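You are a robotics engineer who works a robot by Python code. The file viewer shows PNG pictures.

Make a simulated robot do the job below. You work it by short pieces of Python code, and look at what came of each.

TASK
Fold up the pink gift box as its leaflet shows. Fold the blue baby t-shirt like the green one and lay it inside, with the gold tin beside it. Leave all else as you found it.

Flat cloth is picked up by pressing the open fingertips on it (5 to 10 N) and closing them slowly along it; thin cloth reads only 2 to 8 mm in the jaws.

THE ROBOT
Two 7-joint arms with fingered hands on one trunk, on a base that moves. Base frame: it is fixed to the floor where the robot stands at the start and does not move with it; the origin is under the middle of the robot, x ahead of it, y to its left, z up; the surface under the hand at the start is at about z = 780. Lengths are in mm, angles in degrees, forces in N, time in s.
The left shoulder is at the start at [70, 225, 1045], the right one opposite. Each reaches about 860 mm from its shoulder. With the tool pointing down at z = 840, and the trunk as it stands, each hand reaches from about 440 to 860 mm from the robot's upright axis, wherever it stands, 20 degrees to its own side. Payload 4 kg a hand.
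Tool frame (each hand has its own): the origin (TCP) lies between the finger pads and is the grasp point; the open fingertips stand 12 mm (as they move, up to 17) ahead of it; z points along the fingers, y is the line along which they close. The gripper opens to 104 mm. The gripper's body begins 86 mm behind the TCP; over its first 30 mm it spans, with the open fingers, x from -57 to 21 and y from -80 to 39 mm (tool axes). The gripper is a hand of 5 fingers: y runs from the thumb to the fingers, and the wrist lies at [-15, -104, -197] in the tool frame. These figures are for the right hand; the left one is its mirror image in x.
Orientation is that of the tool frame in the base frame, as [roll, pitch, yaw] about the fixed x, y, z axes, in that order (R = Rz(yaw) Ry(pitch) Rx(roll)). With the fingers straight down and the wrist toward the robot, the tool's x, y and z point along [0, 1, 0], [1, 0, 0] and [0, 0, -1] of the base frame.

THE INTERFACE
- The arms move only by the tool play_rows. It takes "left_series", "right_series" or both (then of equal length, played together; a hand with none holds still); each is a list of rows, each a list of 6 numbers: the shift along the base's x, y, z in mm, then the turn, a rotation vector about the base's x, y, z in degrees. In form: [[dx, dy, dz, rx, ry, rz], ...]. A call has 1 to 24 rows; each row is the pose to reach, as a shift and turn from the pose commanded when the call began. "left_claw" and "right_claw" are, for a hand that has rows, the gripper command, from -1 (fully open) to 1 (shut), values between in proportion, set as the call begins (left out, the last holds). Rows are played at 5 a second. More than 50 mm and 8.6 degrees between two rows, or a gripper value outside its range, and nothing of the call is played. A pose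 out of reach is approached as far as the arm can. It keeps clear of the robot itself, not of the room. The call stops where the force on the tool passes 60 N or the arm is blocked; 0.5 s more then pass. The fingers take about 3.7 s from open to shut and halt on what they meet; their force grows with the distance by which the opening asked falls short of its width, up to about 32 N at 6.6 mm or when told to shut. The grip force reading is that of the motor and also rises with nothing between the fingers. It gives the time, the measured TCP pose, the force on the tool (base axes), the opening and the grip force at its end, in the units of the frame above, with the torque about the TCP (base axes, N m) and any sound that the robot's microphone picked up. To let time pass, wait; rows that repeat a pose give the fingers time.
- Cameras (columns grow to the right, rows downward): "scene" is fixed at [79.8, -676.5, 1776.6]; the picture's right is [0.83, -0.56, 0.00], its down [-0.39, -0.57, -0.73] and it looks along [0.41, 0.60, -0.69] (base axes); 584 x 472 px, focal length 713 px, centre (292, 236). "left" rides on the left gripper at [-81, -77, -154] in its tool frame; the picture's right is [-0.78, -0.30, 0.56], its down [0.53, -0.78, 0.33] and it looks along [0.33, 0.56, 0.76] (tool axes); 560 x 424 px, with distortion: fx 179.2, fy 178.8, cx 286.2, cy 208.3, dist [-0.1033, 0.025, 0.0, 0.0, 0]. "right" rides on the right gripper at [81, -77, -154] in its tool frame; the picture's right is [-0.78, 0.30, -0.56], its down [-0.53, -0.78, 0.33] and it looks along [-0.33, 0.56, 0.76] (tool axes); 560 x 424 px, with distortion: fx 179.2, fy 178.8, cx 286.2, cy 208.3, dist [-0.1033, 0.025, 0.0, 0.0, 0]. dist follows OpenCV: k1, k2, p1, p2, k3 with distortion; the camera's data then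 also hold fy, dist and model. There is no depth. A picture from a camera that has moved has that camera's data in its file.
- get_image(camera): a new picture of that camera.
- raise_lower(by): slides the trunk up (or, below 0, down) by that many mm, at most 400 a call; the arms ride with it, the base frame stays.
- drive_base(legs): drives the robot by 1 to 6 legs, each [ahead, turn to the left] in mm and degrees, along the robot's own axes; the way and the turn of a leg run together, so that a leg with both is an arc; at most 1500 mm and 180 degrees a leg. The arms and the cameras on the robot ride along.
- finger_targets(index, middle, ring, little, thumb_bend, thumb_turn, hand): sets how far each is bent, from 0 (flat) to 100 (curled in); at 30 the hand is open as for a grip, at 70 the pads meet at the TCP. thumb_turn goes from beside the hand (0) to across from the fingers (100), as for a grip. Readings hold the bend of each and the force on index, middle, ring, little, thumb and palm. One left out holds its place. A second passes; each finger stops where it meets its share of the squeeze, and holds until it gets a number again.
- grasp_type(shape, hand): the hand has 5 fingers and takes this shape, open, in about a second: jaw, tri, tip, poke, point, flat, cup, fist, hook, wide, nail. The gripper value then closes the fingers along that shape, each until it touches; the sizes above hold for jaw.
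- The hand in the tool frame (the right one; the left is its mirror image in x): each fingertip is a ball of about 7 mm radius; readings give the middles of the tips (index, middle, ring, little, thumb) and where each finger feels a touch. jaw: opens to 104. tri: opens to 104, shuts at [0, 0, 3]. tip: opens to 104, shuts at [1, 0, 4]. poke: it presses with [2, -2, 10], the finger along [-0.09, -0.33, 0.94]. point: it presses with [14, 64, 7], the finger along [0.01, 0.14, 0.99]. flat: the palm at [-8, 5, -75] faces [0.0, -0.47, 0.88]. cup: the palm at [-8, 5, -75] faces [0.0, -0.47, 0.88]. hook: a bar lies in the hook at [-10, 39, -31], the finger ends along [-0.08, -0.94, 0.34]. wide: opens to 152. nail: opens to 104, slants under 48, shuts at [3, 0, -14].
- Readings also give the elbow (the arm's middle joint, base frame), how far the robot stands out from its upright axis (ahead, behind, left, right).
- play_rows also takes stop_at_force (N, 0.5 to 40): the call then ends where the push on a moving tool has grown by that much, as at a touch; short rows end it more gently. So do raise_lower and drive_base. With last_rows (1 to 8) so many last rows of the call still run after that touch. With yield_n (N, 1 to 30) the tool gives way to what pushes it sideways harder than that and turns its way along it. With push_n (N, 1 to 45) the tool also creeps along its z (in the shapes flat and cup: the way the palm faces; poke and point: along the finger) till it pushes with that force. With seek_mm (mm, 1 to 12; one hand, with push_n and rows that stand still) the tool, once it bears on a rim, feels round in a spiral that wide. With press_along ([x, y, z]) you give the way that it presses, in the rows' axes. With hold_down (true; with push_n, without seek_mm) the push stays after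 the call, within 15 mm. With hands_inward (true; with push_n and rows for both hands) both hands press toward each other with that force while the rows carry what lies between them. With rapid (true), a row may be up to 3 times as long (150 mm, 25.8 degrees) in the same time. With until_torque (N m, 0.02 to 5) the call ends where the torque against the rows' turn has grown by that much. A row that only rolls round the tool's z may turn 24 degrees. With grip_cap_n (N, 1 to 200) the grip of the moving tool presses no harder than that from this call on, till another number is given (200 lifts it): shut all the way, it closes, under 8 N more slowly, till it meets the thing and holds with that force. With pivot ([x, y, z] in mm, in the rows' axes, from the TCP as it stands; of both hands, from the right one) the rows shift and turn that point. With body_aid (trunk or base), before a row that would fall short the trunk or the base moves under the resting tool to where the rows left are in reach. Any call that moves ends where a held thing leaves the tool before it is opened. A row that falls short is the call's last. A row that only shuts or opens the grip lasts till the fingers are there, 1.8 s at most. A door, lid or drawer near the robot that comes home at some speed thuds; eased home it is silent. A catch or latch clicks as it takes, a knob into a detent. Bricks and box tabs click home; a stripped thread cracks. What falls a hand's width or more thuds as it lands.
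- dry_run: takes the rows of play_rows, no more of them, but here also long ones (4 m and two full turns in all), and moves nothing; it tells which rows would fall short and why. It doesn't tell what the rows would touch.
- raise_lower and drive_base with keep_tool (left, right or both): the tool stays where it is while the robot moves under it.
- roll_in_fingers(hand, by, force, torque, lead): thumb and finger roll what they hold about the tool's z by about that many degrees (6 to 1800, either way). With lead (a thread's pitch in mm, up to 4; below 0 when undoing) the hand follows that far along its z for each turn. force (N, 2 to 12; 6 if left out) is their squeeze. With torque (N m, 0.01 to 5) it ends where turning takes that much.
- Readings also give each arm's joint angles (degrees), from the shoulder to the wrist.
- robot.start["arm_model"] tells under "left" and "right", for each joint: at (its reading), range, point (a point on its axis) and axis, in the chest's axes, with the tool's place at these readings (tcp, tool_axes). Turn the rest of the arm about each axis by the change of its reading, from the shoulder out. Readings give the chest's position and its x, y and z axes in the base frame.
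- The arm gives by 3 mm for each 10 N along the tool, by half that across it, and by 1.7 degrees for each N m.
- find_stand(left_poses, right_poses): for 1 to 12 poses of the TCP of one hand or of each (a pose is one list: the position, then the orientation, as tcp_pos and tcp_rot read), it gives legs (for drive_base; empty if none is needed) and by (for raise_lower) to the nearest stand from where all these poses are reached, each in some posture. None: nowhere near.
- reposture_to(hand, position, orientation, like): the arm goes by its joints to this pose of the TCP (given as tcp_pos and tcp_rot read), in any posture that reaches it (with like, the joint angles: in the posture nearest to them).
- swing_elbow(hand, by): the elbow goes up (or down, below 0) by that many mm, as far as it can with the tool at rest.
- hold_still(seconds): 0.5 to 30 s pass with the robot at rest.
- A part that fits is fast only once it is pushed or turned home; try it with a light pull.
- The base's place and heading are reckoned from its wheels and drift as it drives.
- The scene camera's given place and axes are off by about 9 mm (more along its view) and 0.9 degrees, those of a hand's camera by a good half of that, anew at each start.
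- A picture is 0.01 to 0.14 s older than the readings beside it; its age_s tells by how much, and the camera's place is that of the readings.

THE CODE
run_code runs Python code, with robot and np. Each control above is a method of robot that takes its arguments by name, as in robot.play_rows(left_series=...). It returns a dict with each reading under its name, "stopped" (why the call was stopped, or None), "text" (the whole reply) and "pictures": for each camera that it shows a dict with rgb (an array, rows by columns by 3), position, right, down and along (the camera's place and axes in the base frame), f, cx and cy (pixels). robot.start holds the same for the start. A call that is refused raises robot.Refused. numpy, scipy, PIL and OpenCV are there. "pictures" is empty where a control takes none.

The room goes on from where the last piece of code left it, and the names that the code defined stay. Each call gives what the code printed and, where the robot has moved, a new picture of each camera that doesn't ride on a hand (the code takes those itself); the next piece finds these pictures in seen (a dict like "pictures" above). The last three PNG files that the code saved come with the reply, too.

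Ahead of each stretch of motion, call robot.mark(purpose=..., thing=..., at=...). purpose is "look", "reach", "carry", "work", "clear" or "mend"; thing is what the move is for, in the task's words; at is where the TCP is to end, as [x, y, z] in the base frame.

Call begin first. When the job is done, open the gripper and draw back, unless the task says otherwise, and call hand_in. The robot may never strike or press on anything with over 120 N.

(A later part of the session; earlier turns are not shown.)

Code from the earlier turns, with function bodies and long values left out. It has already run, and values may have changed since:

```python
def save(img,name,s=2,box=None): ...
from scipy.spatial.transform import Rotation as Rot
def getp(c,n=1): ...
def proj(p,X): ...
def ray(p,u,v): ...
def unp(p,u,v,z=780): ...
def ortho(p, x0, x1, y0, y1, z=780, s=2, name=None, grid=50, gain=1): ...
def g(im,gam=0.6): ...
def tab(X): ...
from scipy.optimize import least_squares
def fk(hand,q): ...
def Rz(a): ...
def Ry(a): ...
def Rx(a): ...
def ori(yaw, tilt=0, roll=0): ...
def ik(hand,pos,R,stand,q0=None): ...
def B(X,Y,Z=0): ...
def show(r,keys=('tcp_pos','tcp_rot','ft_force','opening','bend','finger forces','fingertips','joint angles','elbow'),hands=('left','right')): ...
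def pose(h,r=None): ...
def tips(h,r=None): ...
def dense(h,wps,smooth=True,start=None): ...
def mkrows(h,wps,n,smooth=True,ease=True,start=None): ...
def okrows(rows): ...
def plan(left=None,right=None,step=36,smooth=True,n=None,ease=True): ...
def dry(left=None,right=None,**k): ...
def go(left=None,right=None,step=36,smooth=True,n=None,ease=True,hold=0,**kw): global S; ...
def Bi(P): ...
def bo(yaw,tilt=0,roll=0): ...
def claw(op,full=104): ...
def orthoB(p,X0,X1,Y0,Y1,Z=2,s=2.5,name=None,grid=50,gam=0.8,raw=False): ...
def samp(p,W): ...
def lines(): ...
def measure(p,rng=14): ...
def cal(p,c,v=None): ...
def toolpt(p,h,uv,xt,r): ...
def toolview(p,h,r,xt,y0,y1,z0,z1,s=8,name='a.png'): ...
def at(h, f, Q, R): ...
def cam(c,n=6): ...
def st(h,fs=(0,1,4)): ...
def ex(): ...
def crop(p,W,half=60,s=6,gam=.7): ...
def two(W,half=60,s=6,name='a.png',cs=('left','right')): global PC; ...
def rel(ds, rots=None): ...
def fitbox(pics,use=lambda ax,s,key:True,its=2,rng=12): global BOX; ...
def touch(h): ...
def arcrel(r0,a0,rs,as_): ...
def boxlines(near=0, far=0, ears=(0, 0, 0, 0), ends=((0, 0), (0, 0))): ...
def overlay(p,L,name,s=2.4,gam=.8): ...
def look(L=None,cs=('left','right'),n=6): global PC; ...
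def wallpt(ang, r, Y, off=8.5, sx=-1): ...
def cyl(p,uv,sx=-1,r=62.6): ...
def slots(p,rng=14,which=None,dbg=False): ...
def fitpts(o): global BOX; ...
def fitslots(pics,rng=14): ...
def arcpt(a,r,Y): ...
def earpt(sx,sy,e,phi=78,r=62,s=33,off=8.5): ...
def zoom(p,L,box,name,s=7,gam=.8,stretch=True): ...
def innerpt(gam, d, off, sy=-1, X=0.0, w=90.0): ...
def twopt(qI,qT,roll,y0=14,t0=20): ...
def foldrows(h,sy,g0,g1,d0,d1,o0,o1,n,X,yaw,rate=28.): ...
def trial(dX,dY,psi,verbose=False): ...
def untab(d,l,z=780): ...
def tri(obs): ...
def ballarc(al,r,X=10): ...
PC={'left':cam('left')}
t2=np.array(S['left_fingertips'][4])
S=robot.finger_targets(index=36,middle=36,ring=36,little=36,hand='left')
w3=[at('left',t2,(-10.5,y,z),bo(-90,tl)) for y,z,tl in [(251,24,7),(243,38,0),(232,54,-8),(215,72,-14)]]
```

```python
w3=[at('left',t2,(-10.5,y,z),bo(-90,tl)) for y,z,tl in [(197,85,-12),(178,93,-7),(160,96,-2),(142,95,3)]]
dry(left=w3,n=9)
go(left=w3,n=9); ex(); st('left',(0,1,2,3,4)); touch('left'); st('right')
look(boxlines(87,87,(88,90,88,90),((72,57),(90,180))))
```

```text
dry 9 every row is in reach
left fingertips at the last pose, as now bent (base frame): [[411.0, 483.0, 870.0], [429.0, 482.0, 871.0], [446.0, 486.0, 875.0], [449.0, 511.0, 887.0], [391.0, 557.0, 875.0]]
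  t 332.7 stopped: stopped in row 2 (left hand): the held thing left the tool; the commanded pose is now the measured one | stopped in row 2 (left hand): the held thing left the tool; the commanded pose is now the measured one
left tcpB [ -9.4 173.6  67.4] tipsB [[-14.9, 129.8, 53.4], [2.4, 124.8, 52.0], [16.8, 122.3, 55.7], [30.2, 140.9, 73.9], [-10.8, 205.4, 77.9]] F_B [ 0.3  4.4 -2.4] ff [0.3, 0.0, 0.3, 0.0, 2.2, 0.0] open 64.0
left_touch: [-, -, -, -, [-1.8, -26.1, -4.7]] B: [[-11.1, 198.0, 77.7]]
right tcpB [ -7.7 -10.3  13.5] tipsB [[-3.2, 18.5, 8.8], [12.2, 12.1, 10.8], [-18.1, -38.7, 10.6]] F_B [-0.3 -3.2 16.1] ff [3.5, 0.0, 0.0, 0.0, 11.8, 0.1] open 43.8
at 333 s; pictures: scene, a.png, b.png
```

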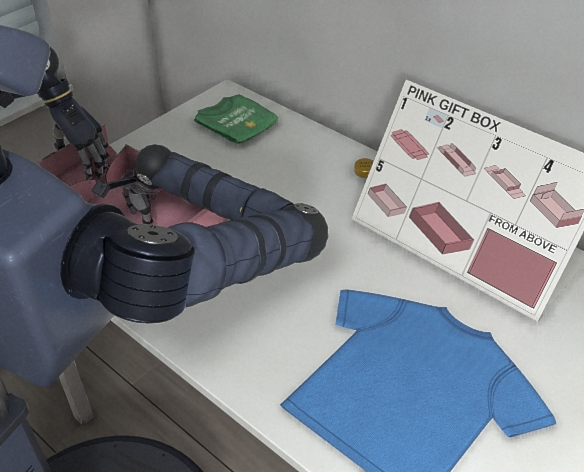

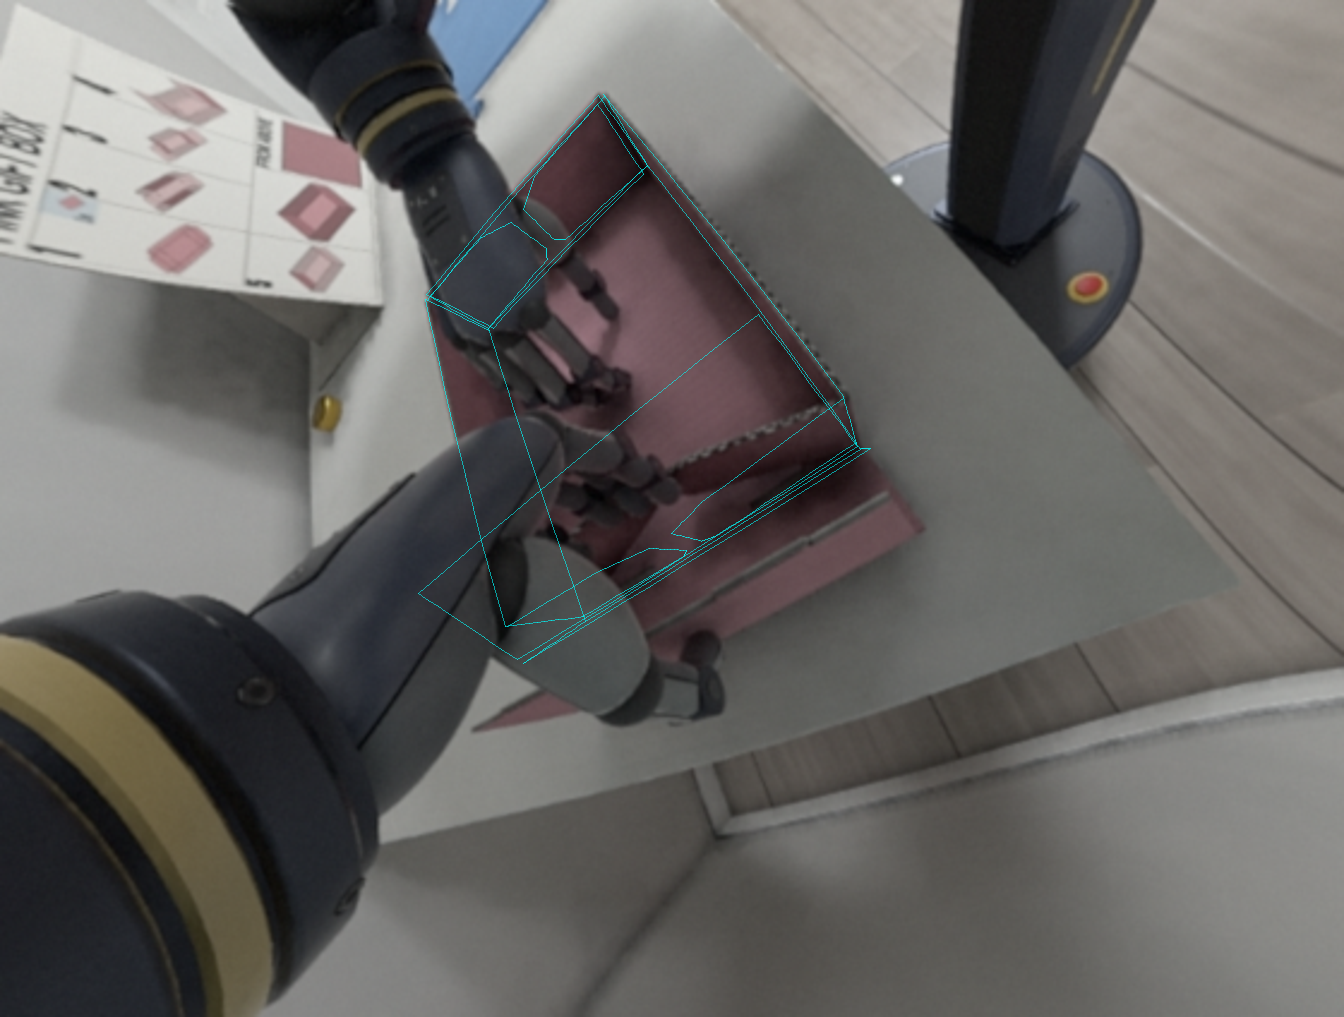

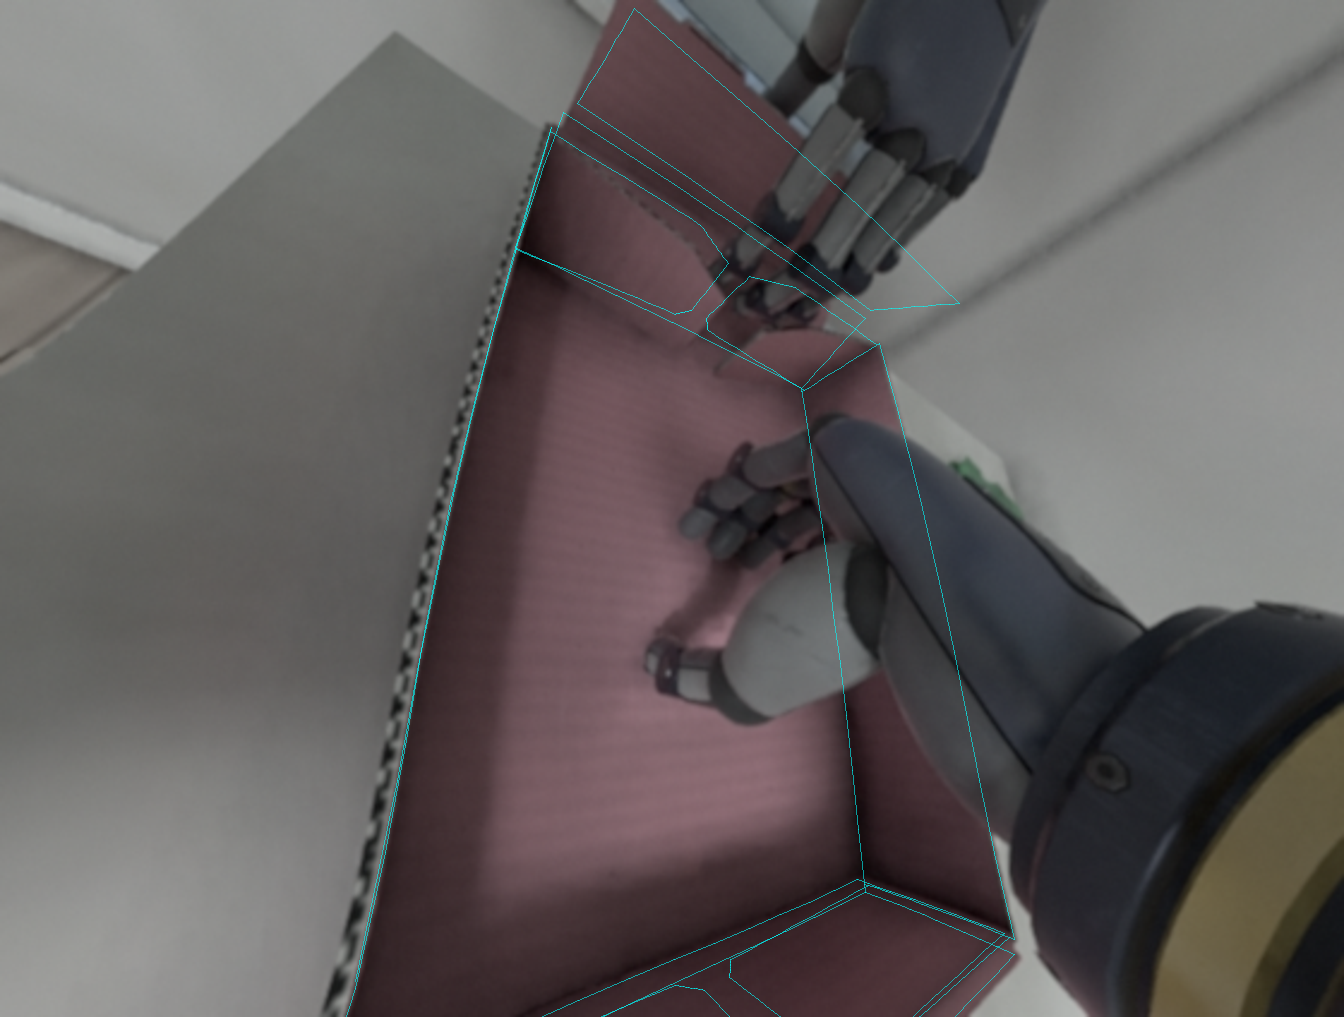

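```python
t2=np.array(S['left_fingertips'][4])
def arcrest():
    y=Bi(tips('left'))[4][1]
    return [at('left',t2,(-10.5,yy,z),bo(-90,tl)) for yy,z,tl in [(195,85,-11),(178,92,-7),(160,95,-2),(142,94,3)] if yy<y-4]
for k in range(3):
    w=arcrest()
    if not w: break
    go(left=w,step=11); ex(); st('left',(0,1,2,3,4))
    if not S['stopped'] or 'held thing' not in S['stopped']: break
touch('left'); st('right')
look(boxlines(87,87,(88,90,88,90),((72,57),(90,180))))
```

```text
t 334.8 stopped: None | 
left tcpB [ -8.8 108.8  93.6] tipsB [[-14.8, 58.5, 92.3], [3.0, 57.7, 91.7], [19.3, 56.6, 96.4], [30.8, 79.2, 108.7], [-11.5, 142.2, 94.9]] F_B [-1.5  2.9  1.3] ff [0.0, 0.1, 0.0, 0.1, 2.6, 0.0] open 70.0
left_touch: [-, -, -, -, [1.0, -31.7, 5.4]] B: [[-7.8, 140.2, 86.7]]
right tcpB [ -7.8 -10.4  13.5] tipsB [[-3.1, 18.9, 10.3], [12.1, 12.0, 10.8], [-18.1, -38.7, 10.6]] F_B [-0.2 -2.7 15.6] ff [3.2, 0.1, 0.0, 0.0, 11.7, 0.0] open 43.8
at 335 s; pictures: scene, a.png, b.png
```

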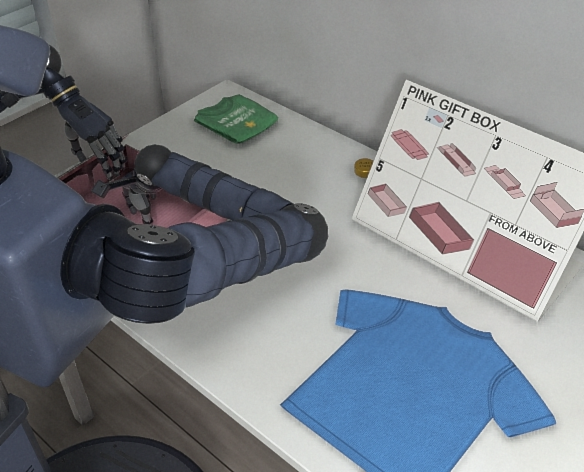

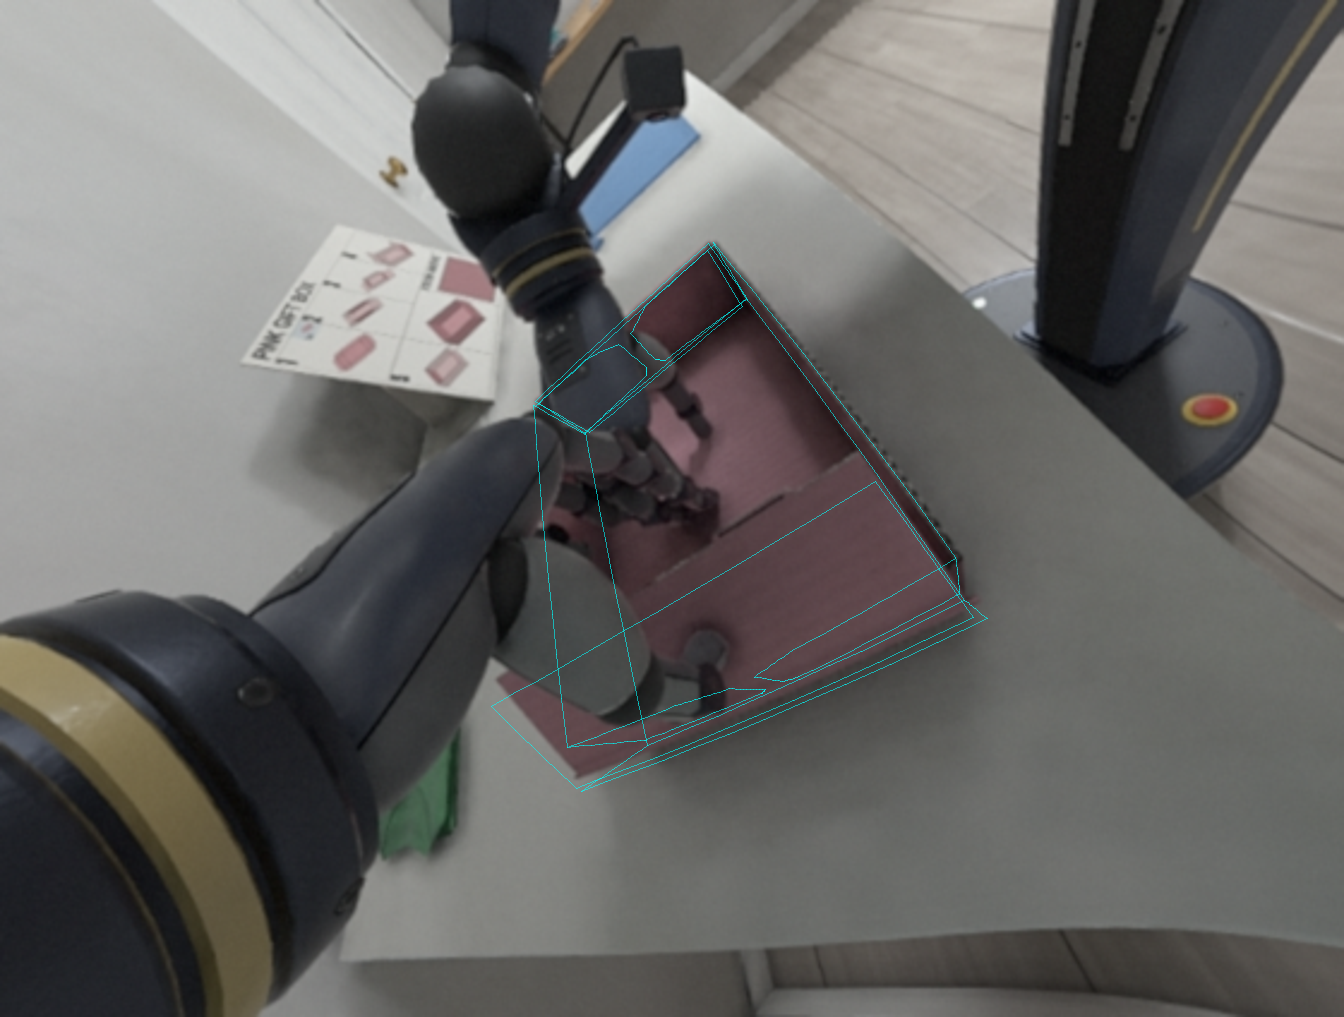

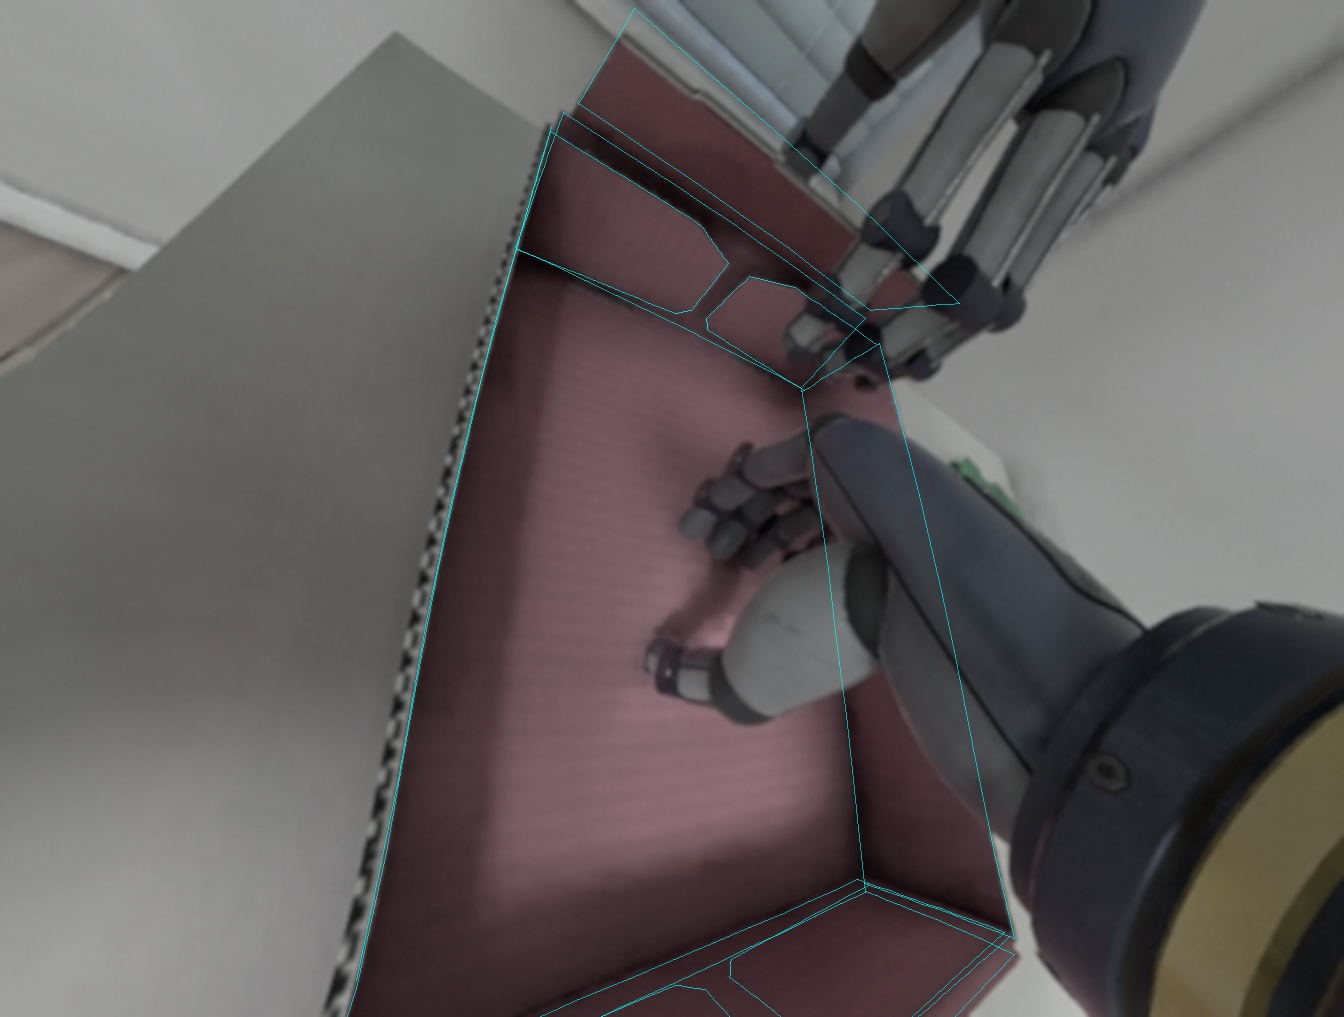

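```python
t2=np.array(S['left_fingertips'][4])
w=[at('left',t2,(-10.5,y,z),bo(-90,tl)) for y,z,tl in [(175,107,7),(215,124,10),(255,130,8),(292,133,3)]]
robot.mark(purpose='reach',thing='pink gift box: left inner wall',at=w[-1][0].tolist())
for k in range(2):
    go(left=w,step=20); ex()
    if not S['stopped']: break
    y=Bi(tips('left'))[4][1]; w=[q for q in w if Bi(q[0]+q[1]@t2)[1]>y+4]
S=robot.grasp_type(shape='jaw',hand='left'); ex(); st('left',(0,1,2,3,4)); st('right')
look(boxlines(87,87,(85,90,85,90),((47,32),(90,180))))
```

```text
t 336.8 stopped: None | 
  t 337.7 stopped: None | 
left tcpB [ -8.  257.8 130.9] tipsB [[-13.9, 200.1, 131.5], [2.7, 198.4, 130.2], [19.0, 199.3, 133.8], [34.5, 204.2, 151.5], [-8.3, 317.0, 125.5]] F_B [-0.2 -1.2 -1.2] ff [0.0, 0.1, 0.1, 0.0, 0.1, 0.0] open 96.8
right tcpB [ -7.8 -10.4  13.5] tipsB [[-3.1, 18.9, 10.3], [12.1, 12.0, 10.8], [-18.1, -38.7, 10.6]] F_B [-0.4 -2.9 15.7] ff [3.3, 0.0, 0.1, 0.0, 11.5, 0.0] open 43.8
at 338 s; pictures: scene, a.png, b.png
```

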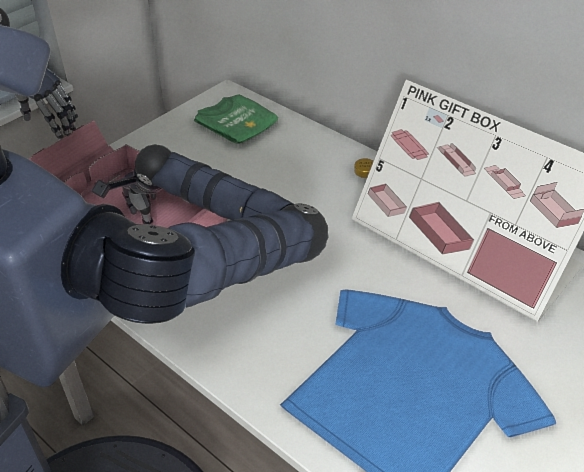

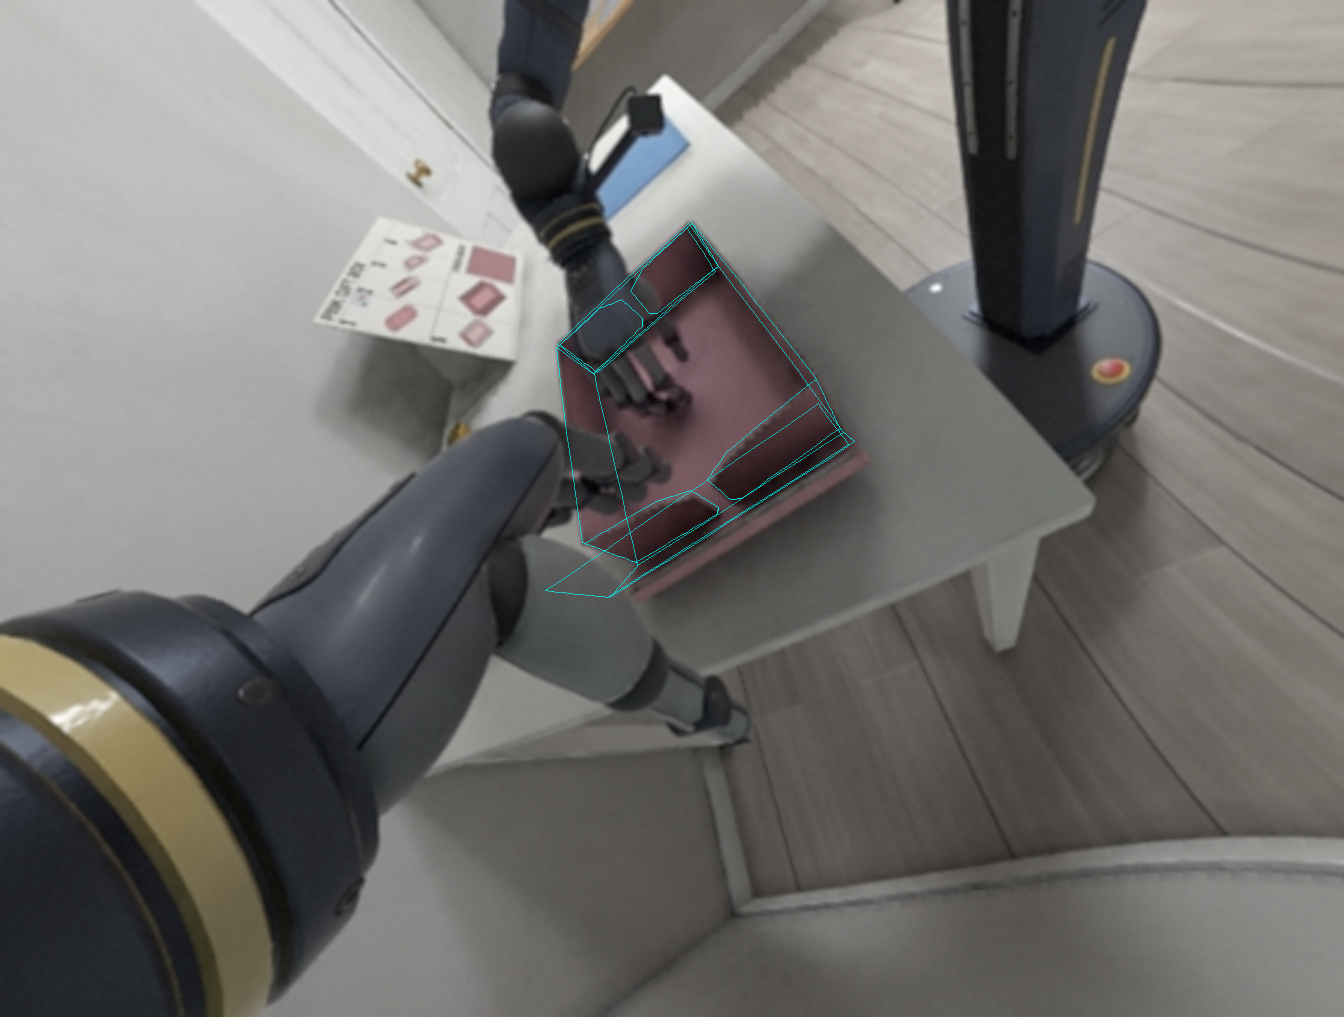

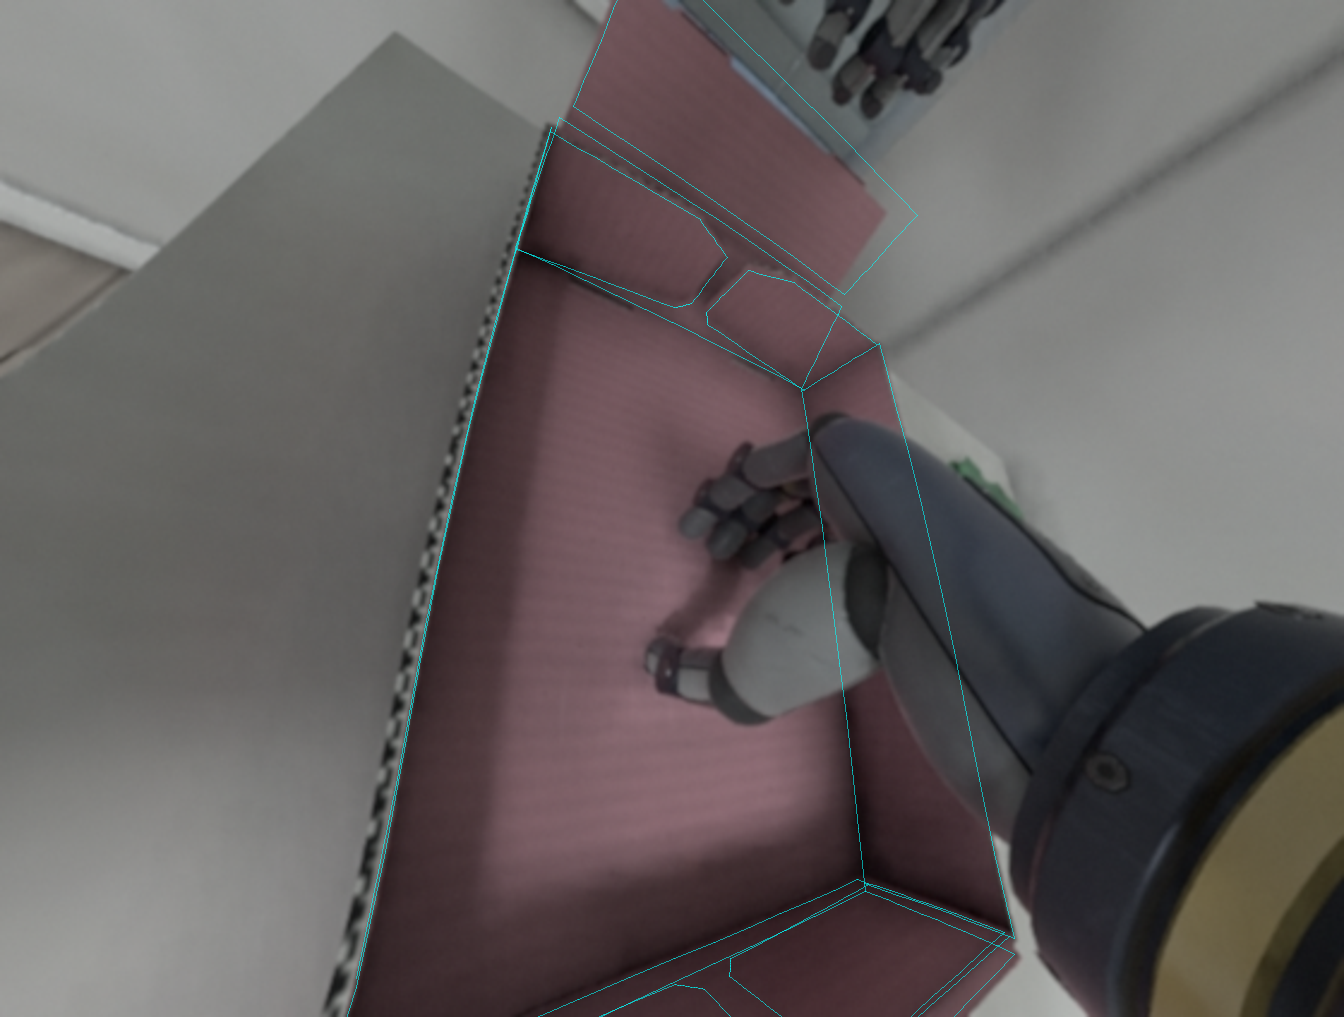

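```python
def endfit(obs):
    def f(x):
        L=boxlines(87,87,ends=((x[0],x[1]),(90,180))); inner=np.array(L[-3]); outer=np.array(L[-4]); r=[]
        P={'edge_far':inner[3],'edge_near':inner[2],'rim_near':inner[1],'rim_far':inner[0]}
        for c,k,u,v in obs: r+=list(proj(PC[c],B(*P[k]))*2.4-[u,v])
        return r
    s=least_squares(f,[45,25]); L=boxlines(87,87,ends=((s.x[0],s.x[1]),(90,180))); print(s.x.round(1),np.round(s.fun),np.round(L[-3][2],1),np.round(L[-3][1],1)); return s.x
x=endfit([('right','edge_far',885,211),('left','edge_near',871,461)])
zoom(PC['left'],boxlines(87,87,(85,90,85,90),((x[0],x[1]),(90,180))),(220,140,390,270),'a.png',s=7,stretch=False)
```

```text
[37.8 19. ] [ -3.  -3. -10.   5.] [-95.  236.1  95.8] [-98.  202.5  44.5]
at 338 s; pictures: a.png
```

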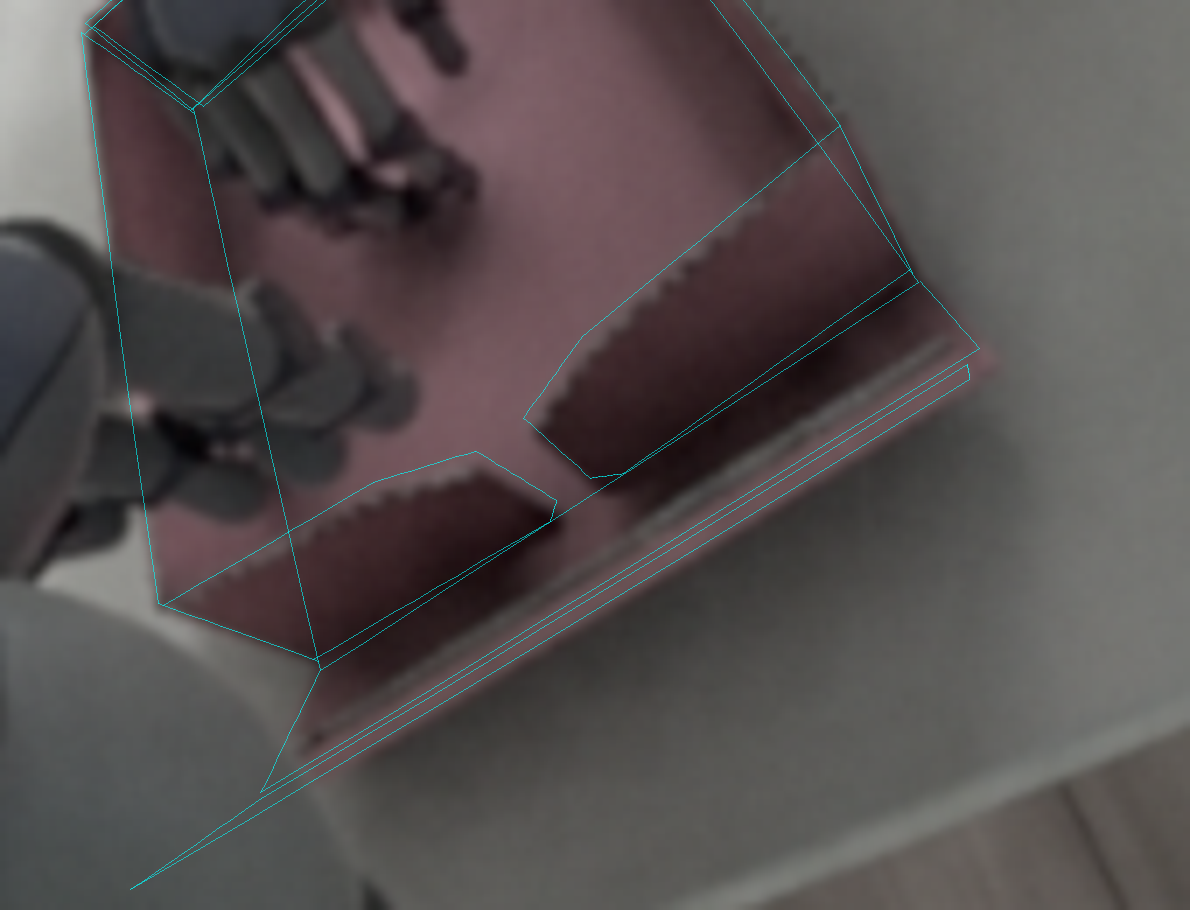

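```python
tF=np.array([0,32,3.7]); R=bo(-90,-3)
w=[(B(-9,284,126),bo(-90,0)),(B(-10,291,110),bo(-90,-2)),at('left',tF,(-10,254,86),R)]
go(left=w,n=9,left_claw=claw(50),grip_cap_n=14); ex(); st('left',(0,1,2,4))
path=[(232,83),(207,86),(180,96),(152,100),(131,98),(110,89),(101,76),(99,62)]
w=[at('left',tF,(-10,y,z),R) for y,z in path]
dry(left=w,step=11)
robot.mark(purpose='work',thing='pink gift box: left inner wall',at=B(-10,146,26).tolist())
go(left=w[:6],step=11); ex(); st('left',(0,1,2,4)); touch('left'); st('right')
look(boxlines(87,87,(90,90,90,90),((88,72),(90,180))))
```

```text
t 340.0 stopped: None | 
left tcpB [-10.2 286.4  91. ] tipsB [[-16.0, 255.0, 85.3], [0.2, 255.1, 84.9], [17.5, 253.4, 89.3], [-10.9, 320.1, 90.0]] F_B [-0.2  1.1  1.3] ff [0.0, 0.1, 0.0, 0.0, 0.1, 0.0] open 50.2
dry 17 every row is in reach
left fingertips at the last pose, as now bent (base frame): [[399.0, 515.0, 843.0], [415.0, 520.0, 843.0], [431.0, 524.0, 847.0], [447.0, 528.0, 859.0], [384.0, 578.0, 848.0]]
  t 343.2 stopped: None | 
left tcpB [ -9.8 141.2  95.6] tipsB [[-15.6, 111.2, 90.2], [0.1, 109.8, 89.4], [18.0, 108.3, 93.9], [-10.5, 174.9, 94.7]] F_B [0.8 5.3 1.8] ff [1.7, 1.2, 0.0, 0.0, 0.0, 0.0] open 49.2
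left_touch: [[-9.6, 30.8, 11.8], [9.6, 34.1, 10.5], -, -, -] B: [[-19.3, 111.1, 82.0], [-0.1, 107.8, 83.2]]
right tcpB [ -7.8 -10.4  13.5] tipsB [[-3.1, 18.9, 10.3], [12.1, 12.0, 10.8], [-18.1, -38.7, 10.6]] F_B [-0.3 -3.2 16. ] ff [3.7, 0.0, 0.0, 0.0, 11.5, 0.1] open 43.8
at 343 s; pictures: scene, a.png, b.png
```

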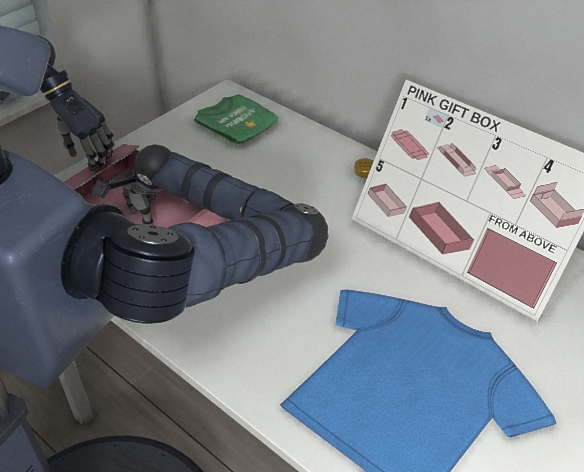

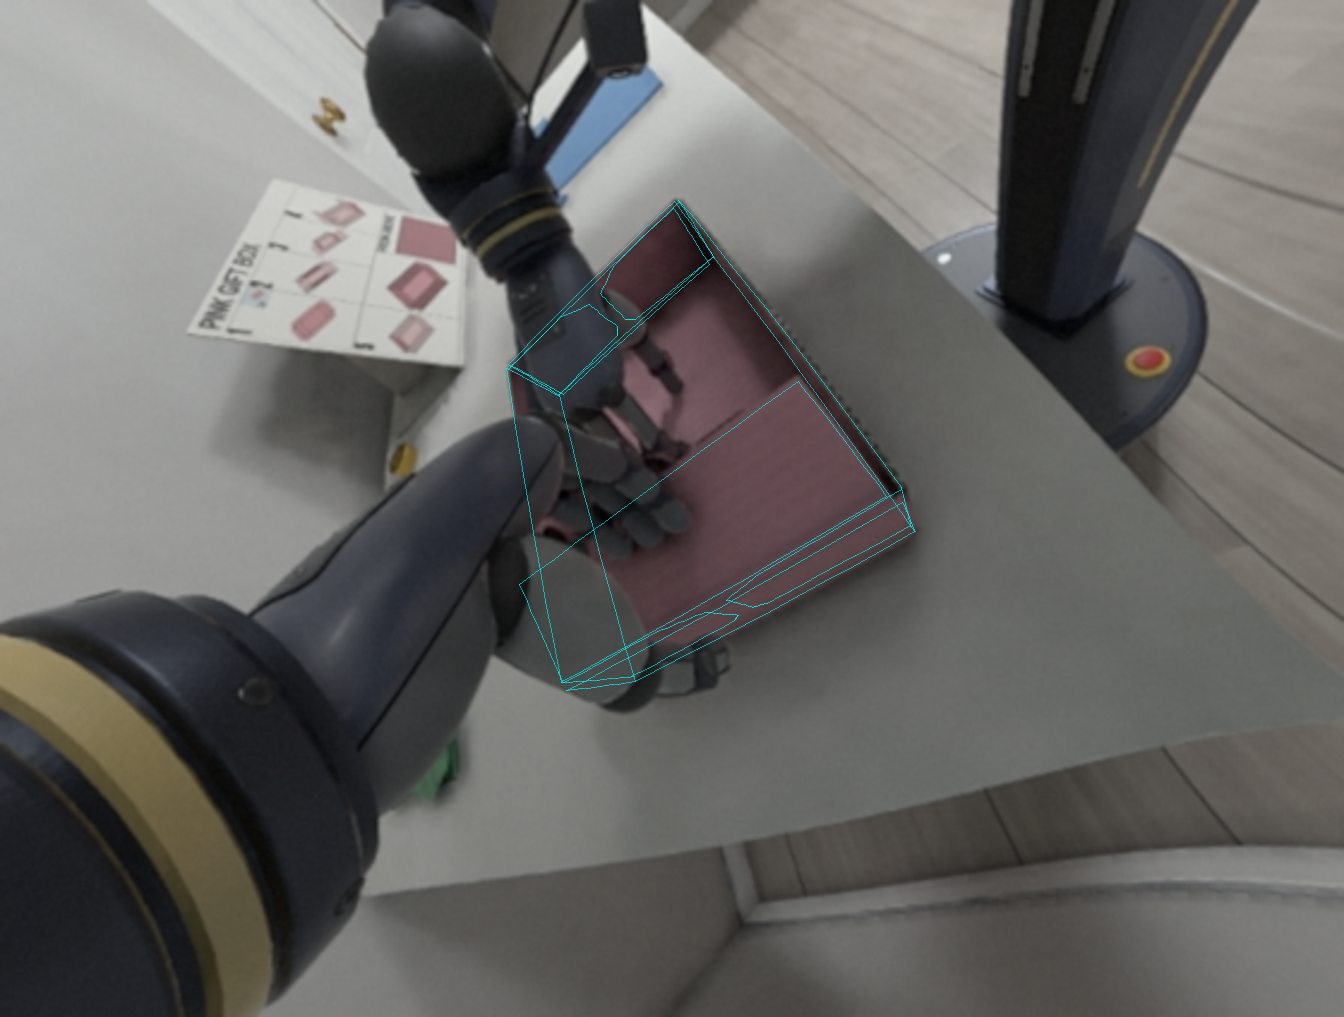

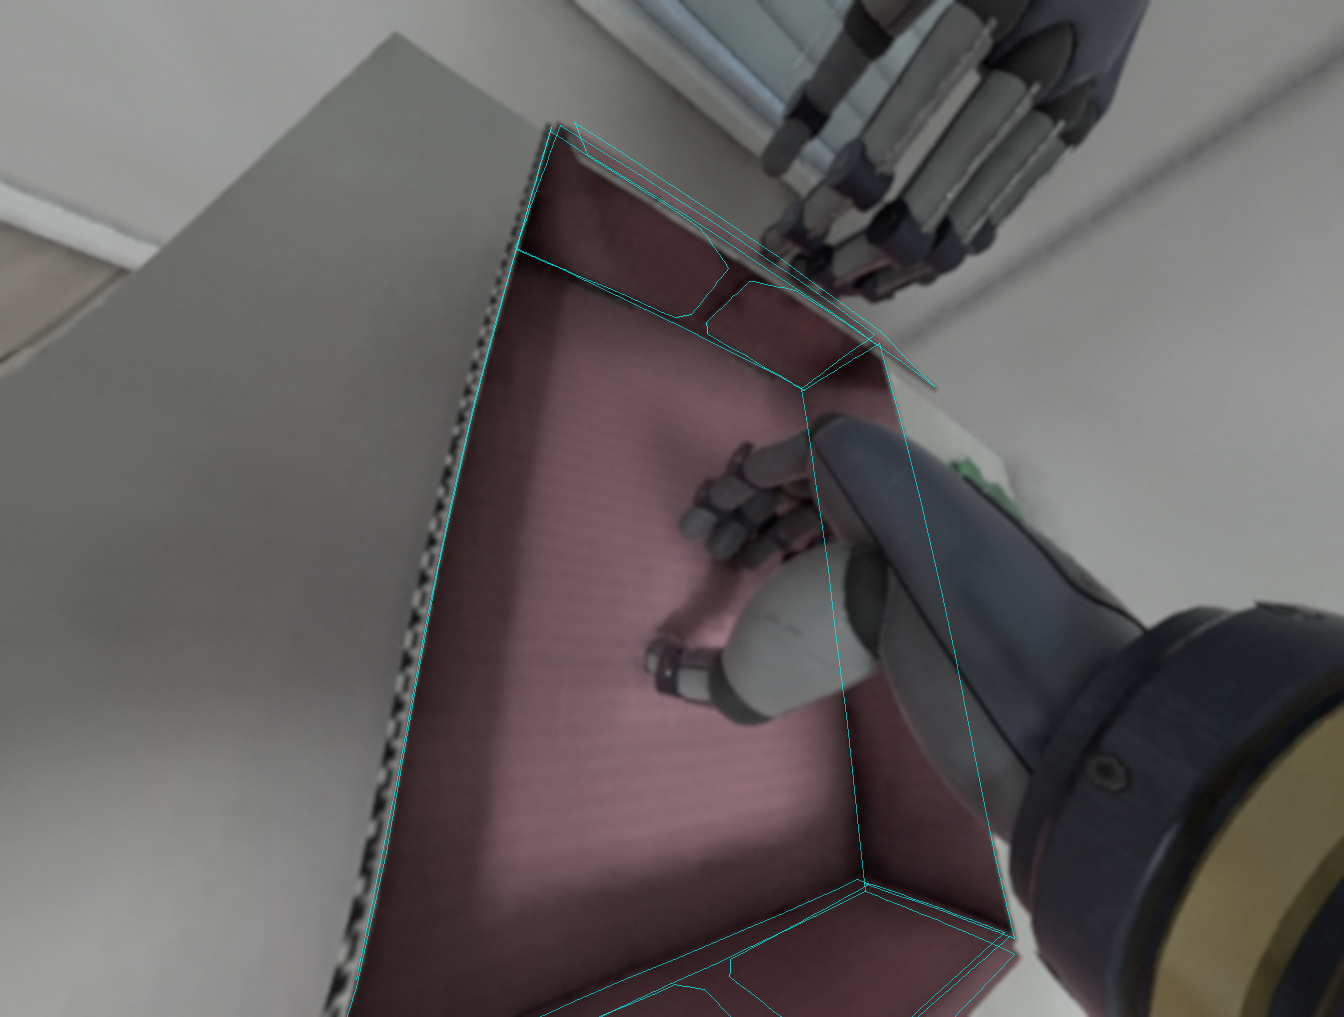

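```python
R=bo(-90,-3)
go(left=[at('left',tF,(-10,y,z),R) for y,z in [(103,80),(100,70),(99.5,58)]],n=5); ex(); st('left',(0,1,2,4))
def foldrows2(h,sy,g0,g1,d0,d1,o0,o1,n,X,R,rate=28.):
    p0,R0_=pose(h); rows=[]
    for k in range(1,n+1):
        f=k/n; op=max(o1,o0-rate*0.2*k); t=np.array([0,op/2+7,3.7])
        q=innerpt(g0+(g1-g0)*f,d0+(d1-d0)*f,7.5,sy=sy,X=X)
        rows.append(np.r_[B(*q)-R@t-p0,f*np.degrees(Rot.from_matrix(R@R0_.T).as_rotvec())])
    return np.round(rows,2).tolist()
rows=foldrows2('left',1,110,156,43,45,50,25,6,-10,bo(-90,-5),rate=22)
S=robot.play_rows(left_series=rows+[rows[-1]],left_claw=claw(25),grip_cap_n=12); ex(); st('left',(0,1,2,4)); touch('left'); st('right')
look(boxlines(87,87,(90,90,90,90),((90,157),(90,180))))
```

```text
t 344.7 stopped: None | 
left tcpB [-10.8 130.9  63.2] tipsB [[-17.3, 98.2, 57.8], [-0.3, 100.4, 58.0], [16.9, 97.9, 61.6], [-11.5, 164.6, 62.0]] F_B [-0.8  1.1  4.1] ff [0.1, 3.0, 0.0, 0.0, 0.0, 0.1] open 50.2
  t 346.5 stopped: None | 
left tcpB [ -9.3 137.8  35.2] tipsB [[-15.2, 123.3, 30.8], [2.1, 121.6, 30.9], [19.0, 123.2, 33.3], [-9.4, 155.5, 35.0]] F_B [0.6 5.3 9.4] ff [4.6, 0.5, 0.4, 0.0, 9.3, 0.0] open 24.5
left_touch: [[-6.0, 11.1, 4.7], [10.7, 10.8, 5.3], -, -, [-0.5, -13.0, 1.3]] B: [[-15.3, 127.2, 29.5], [1.4, 127.6, 29.0], [-9.9, 150.9, 35.1]]
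right tcpB [ -7.9 -10.5  13.5] tipsB [[-3.2, 18.7, 10.3], [12.0, 11.8, 10.8], [-18.3, -38.9, 10.6]] F_B [-0.1 -2.8 15.4] ff [3.2, 0.0, 0.0, 0.1, 11.2, 0.0] open 43.8
at 346 s; pictures: scene, a.png, b.png
```

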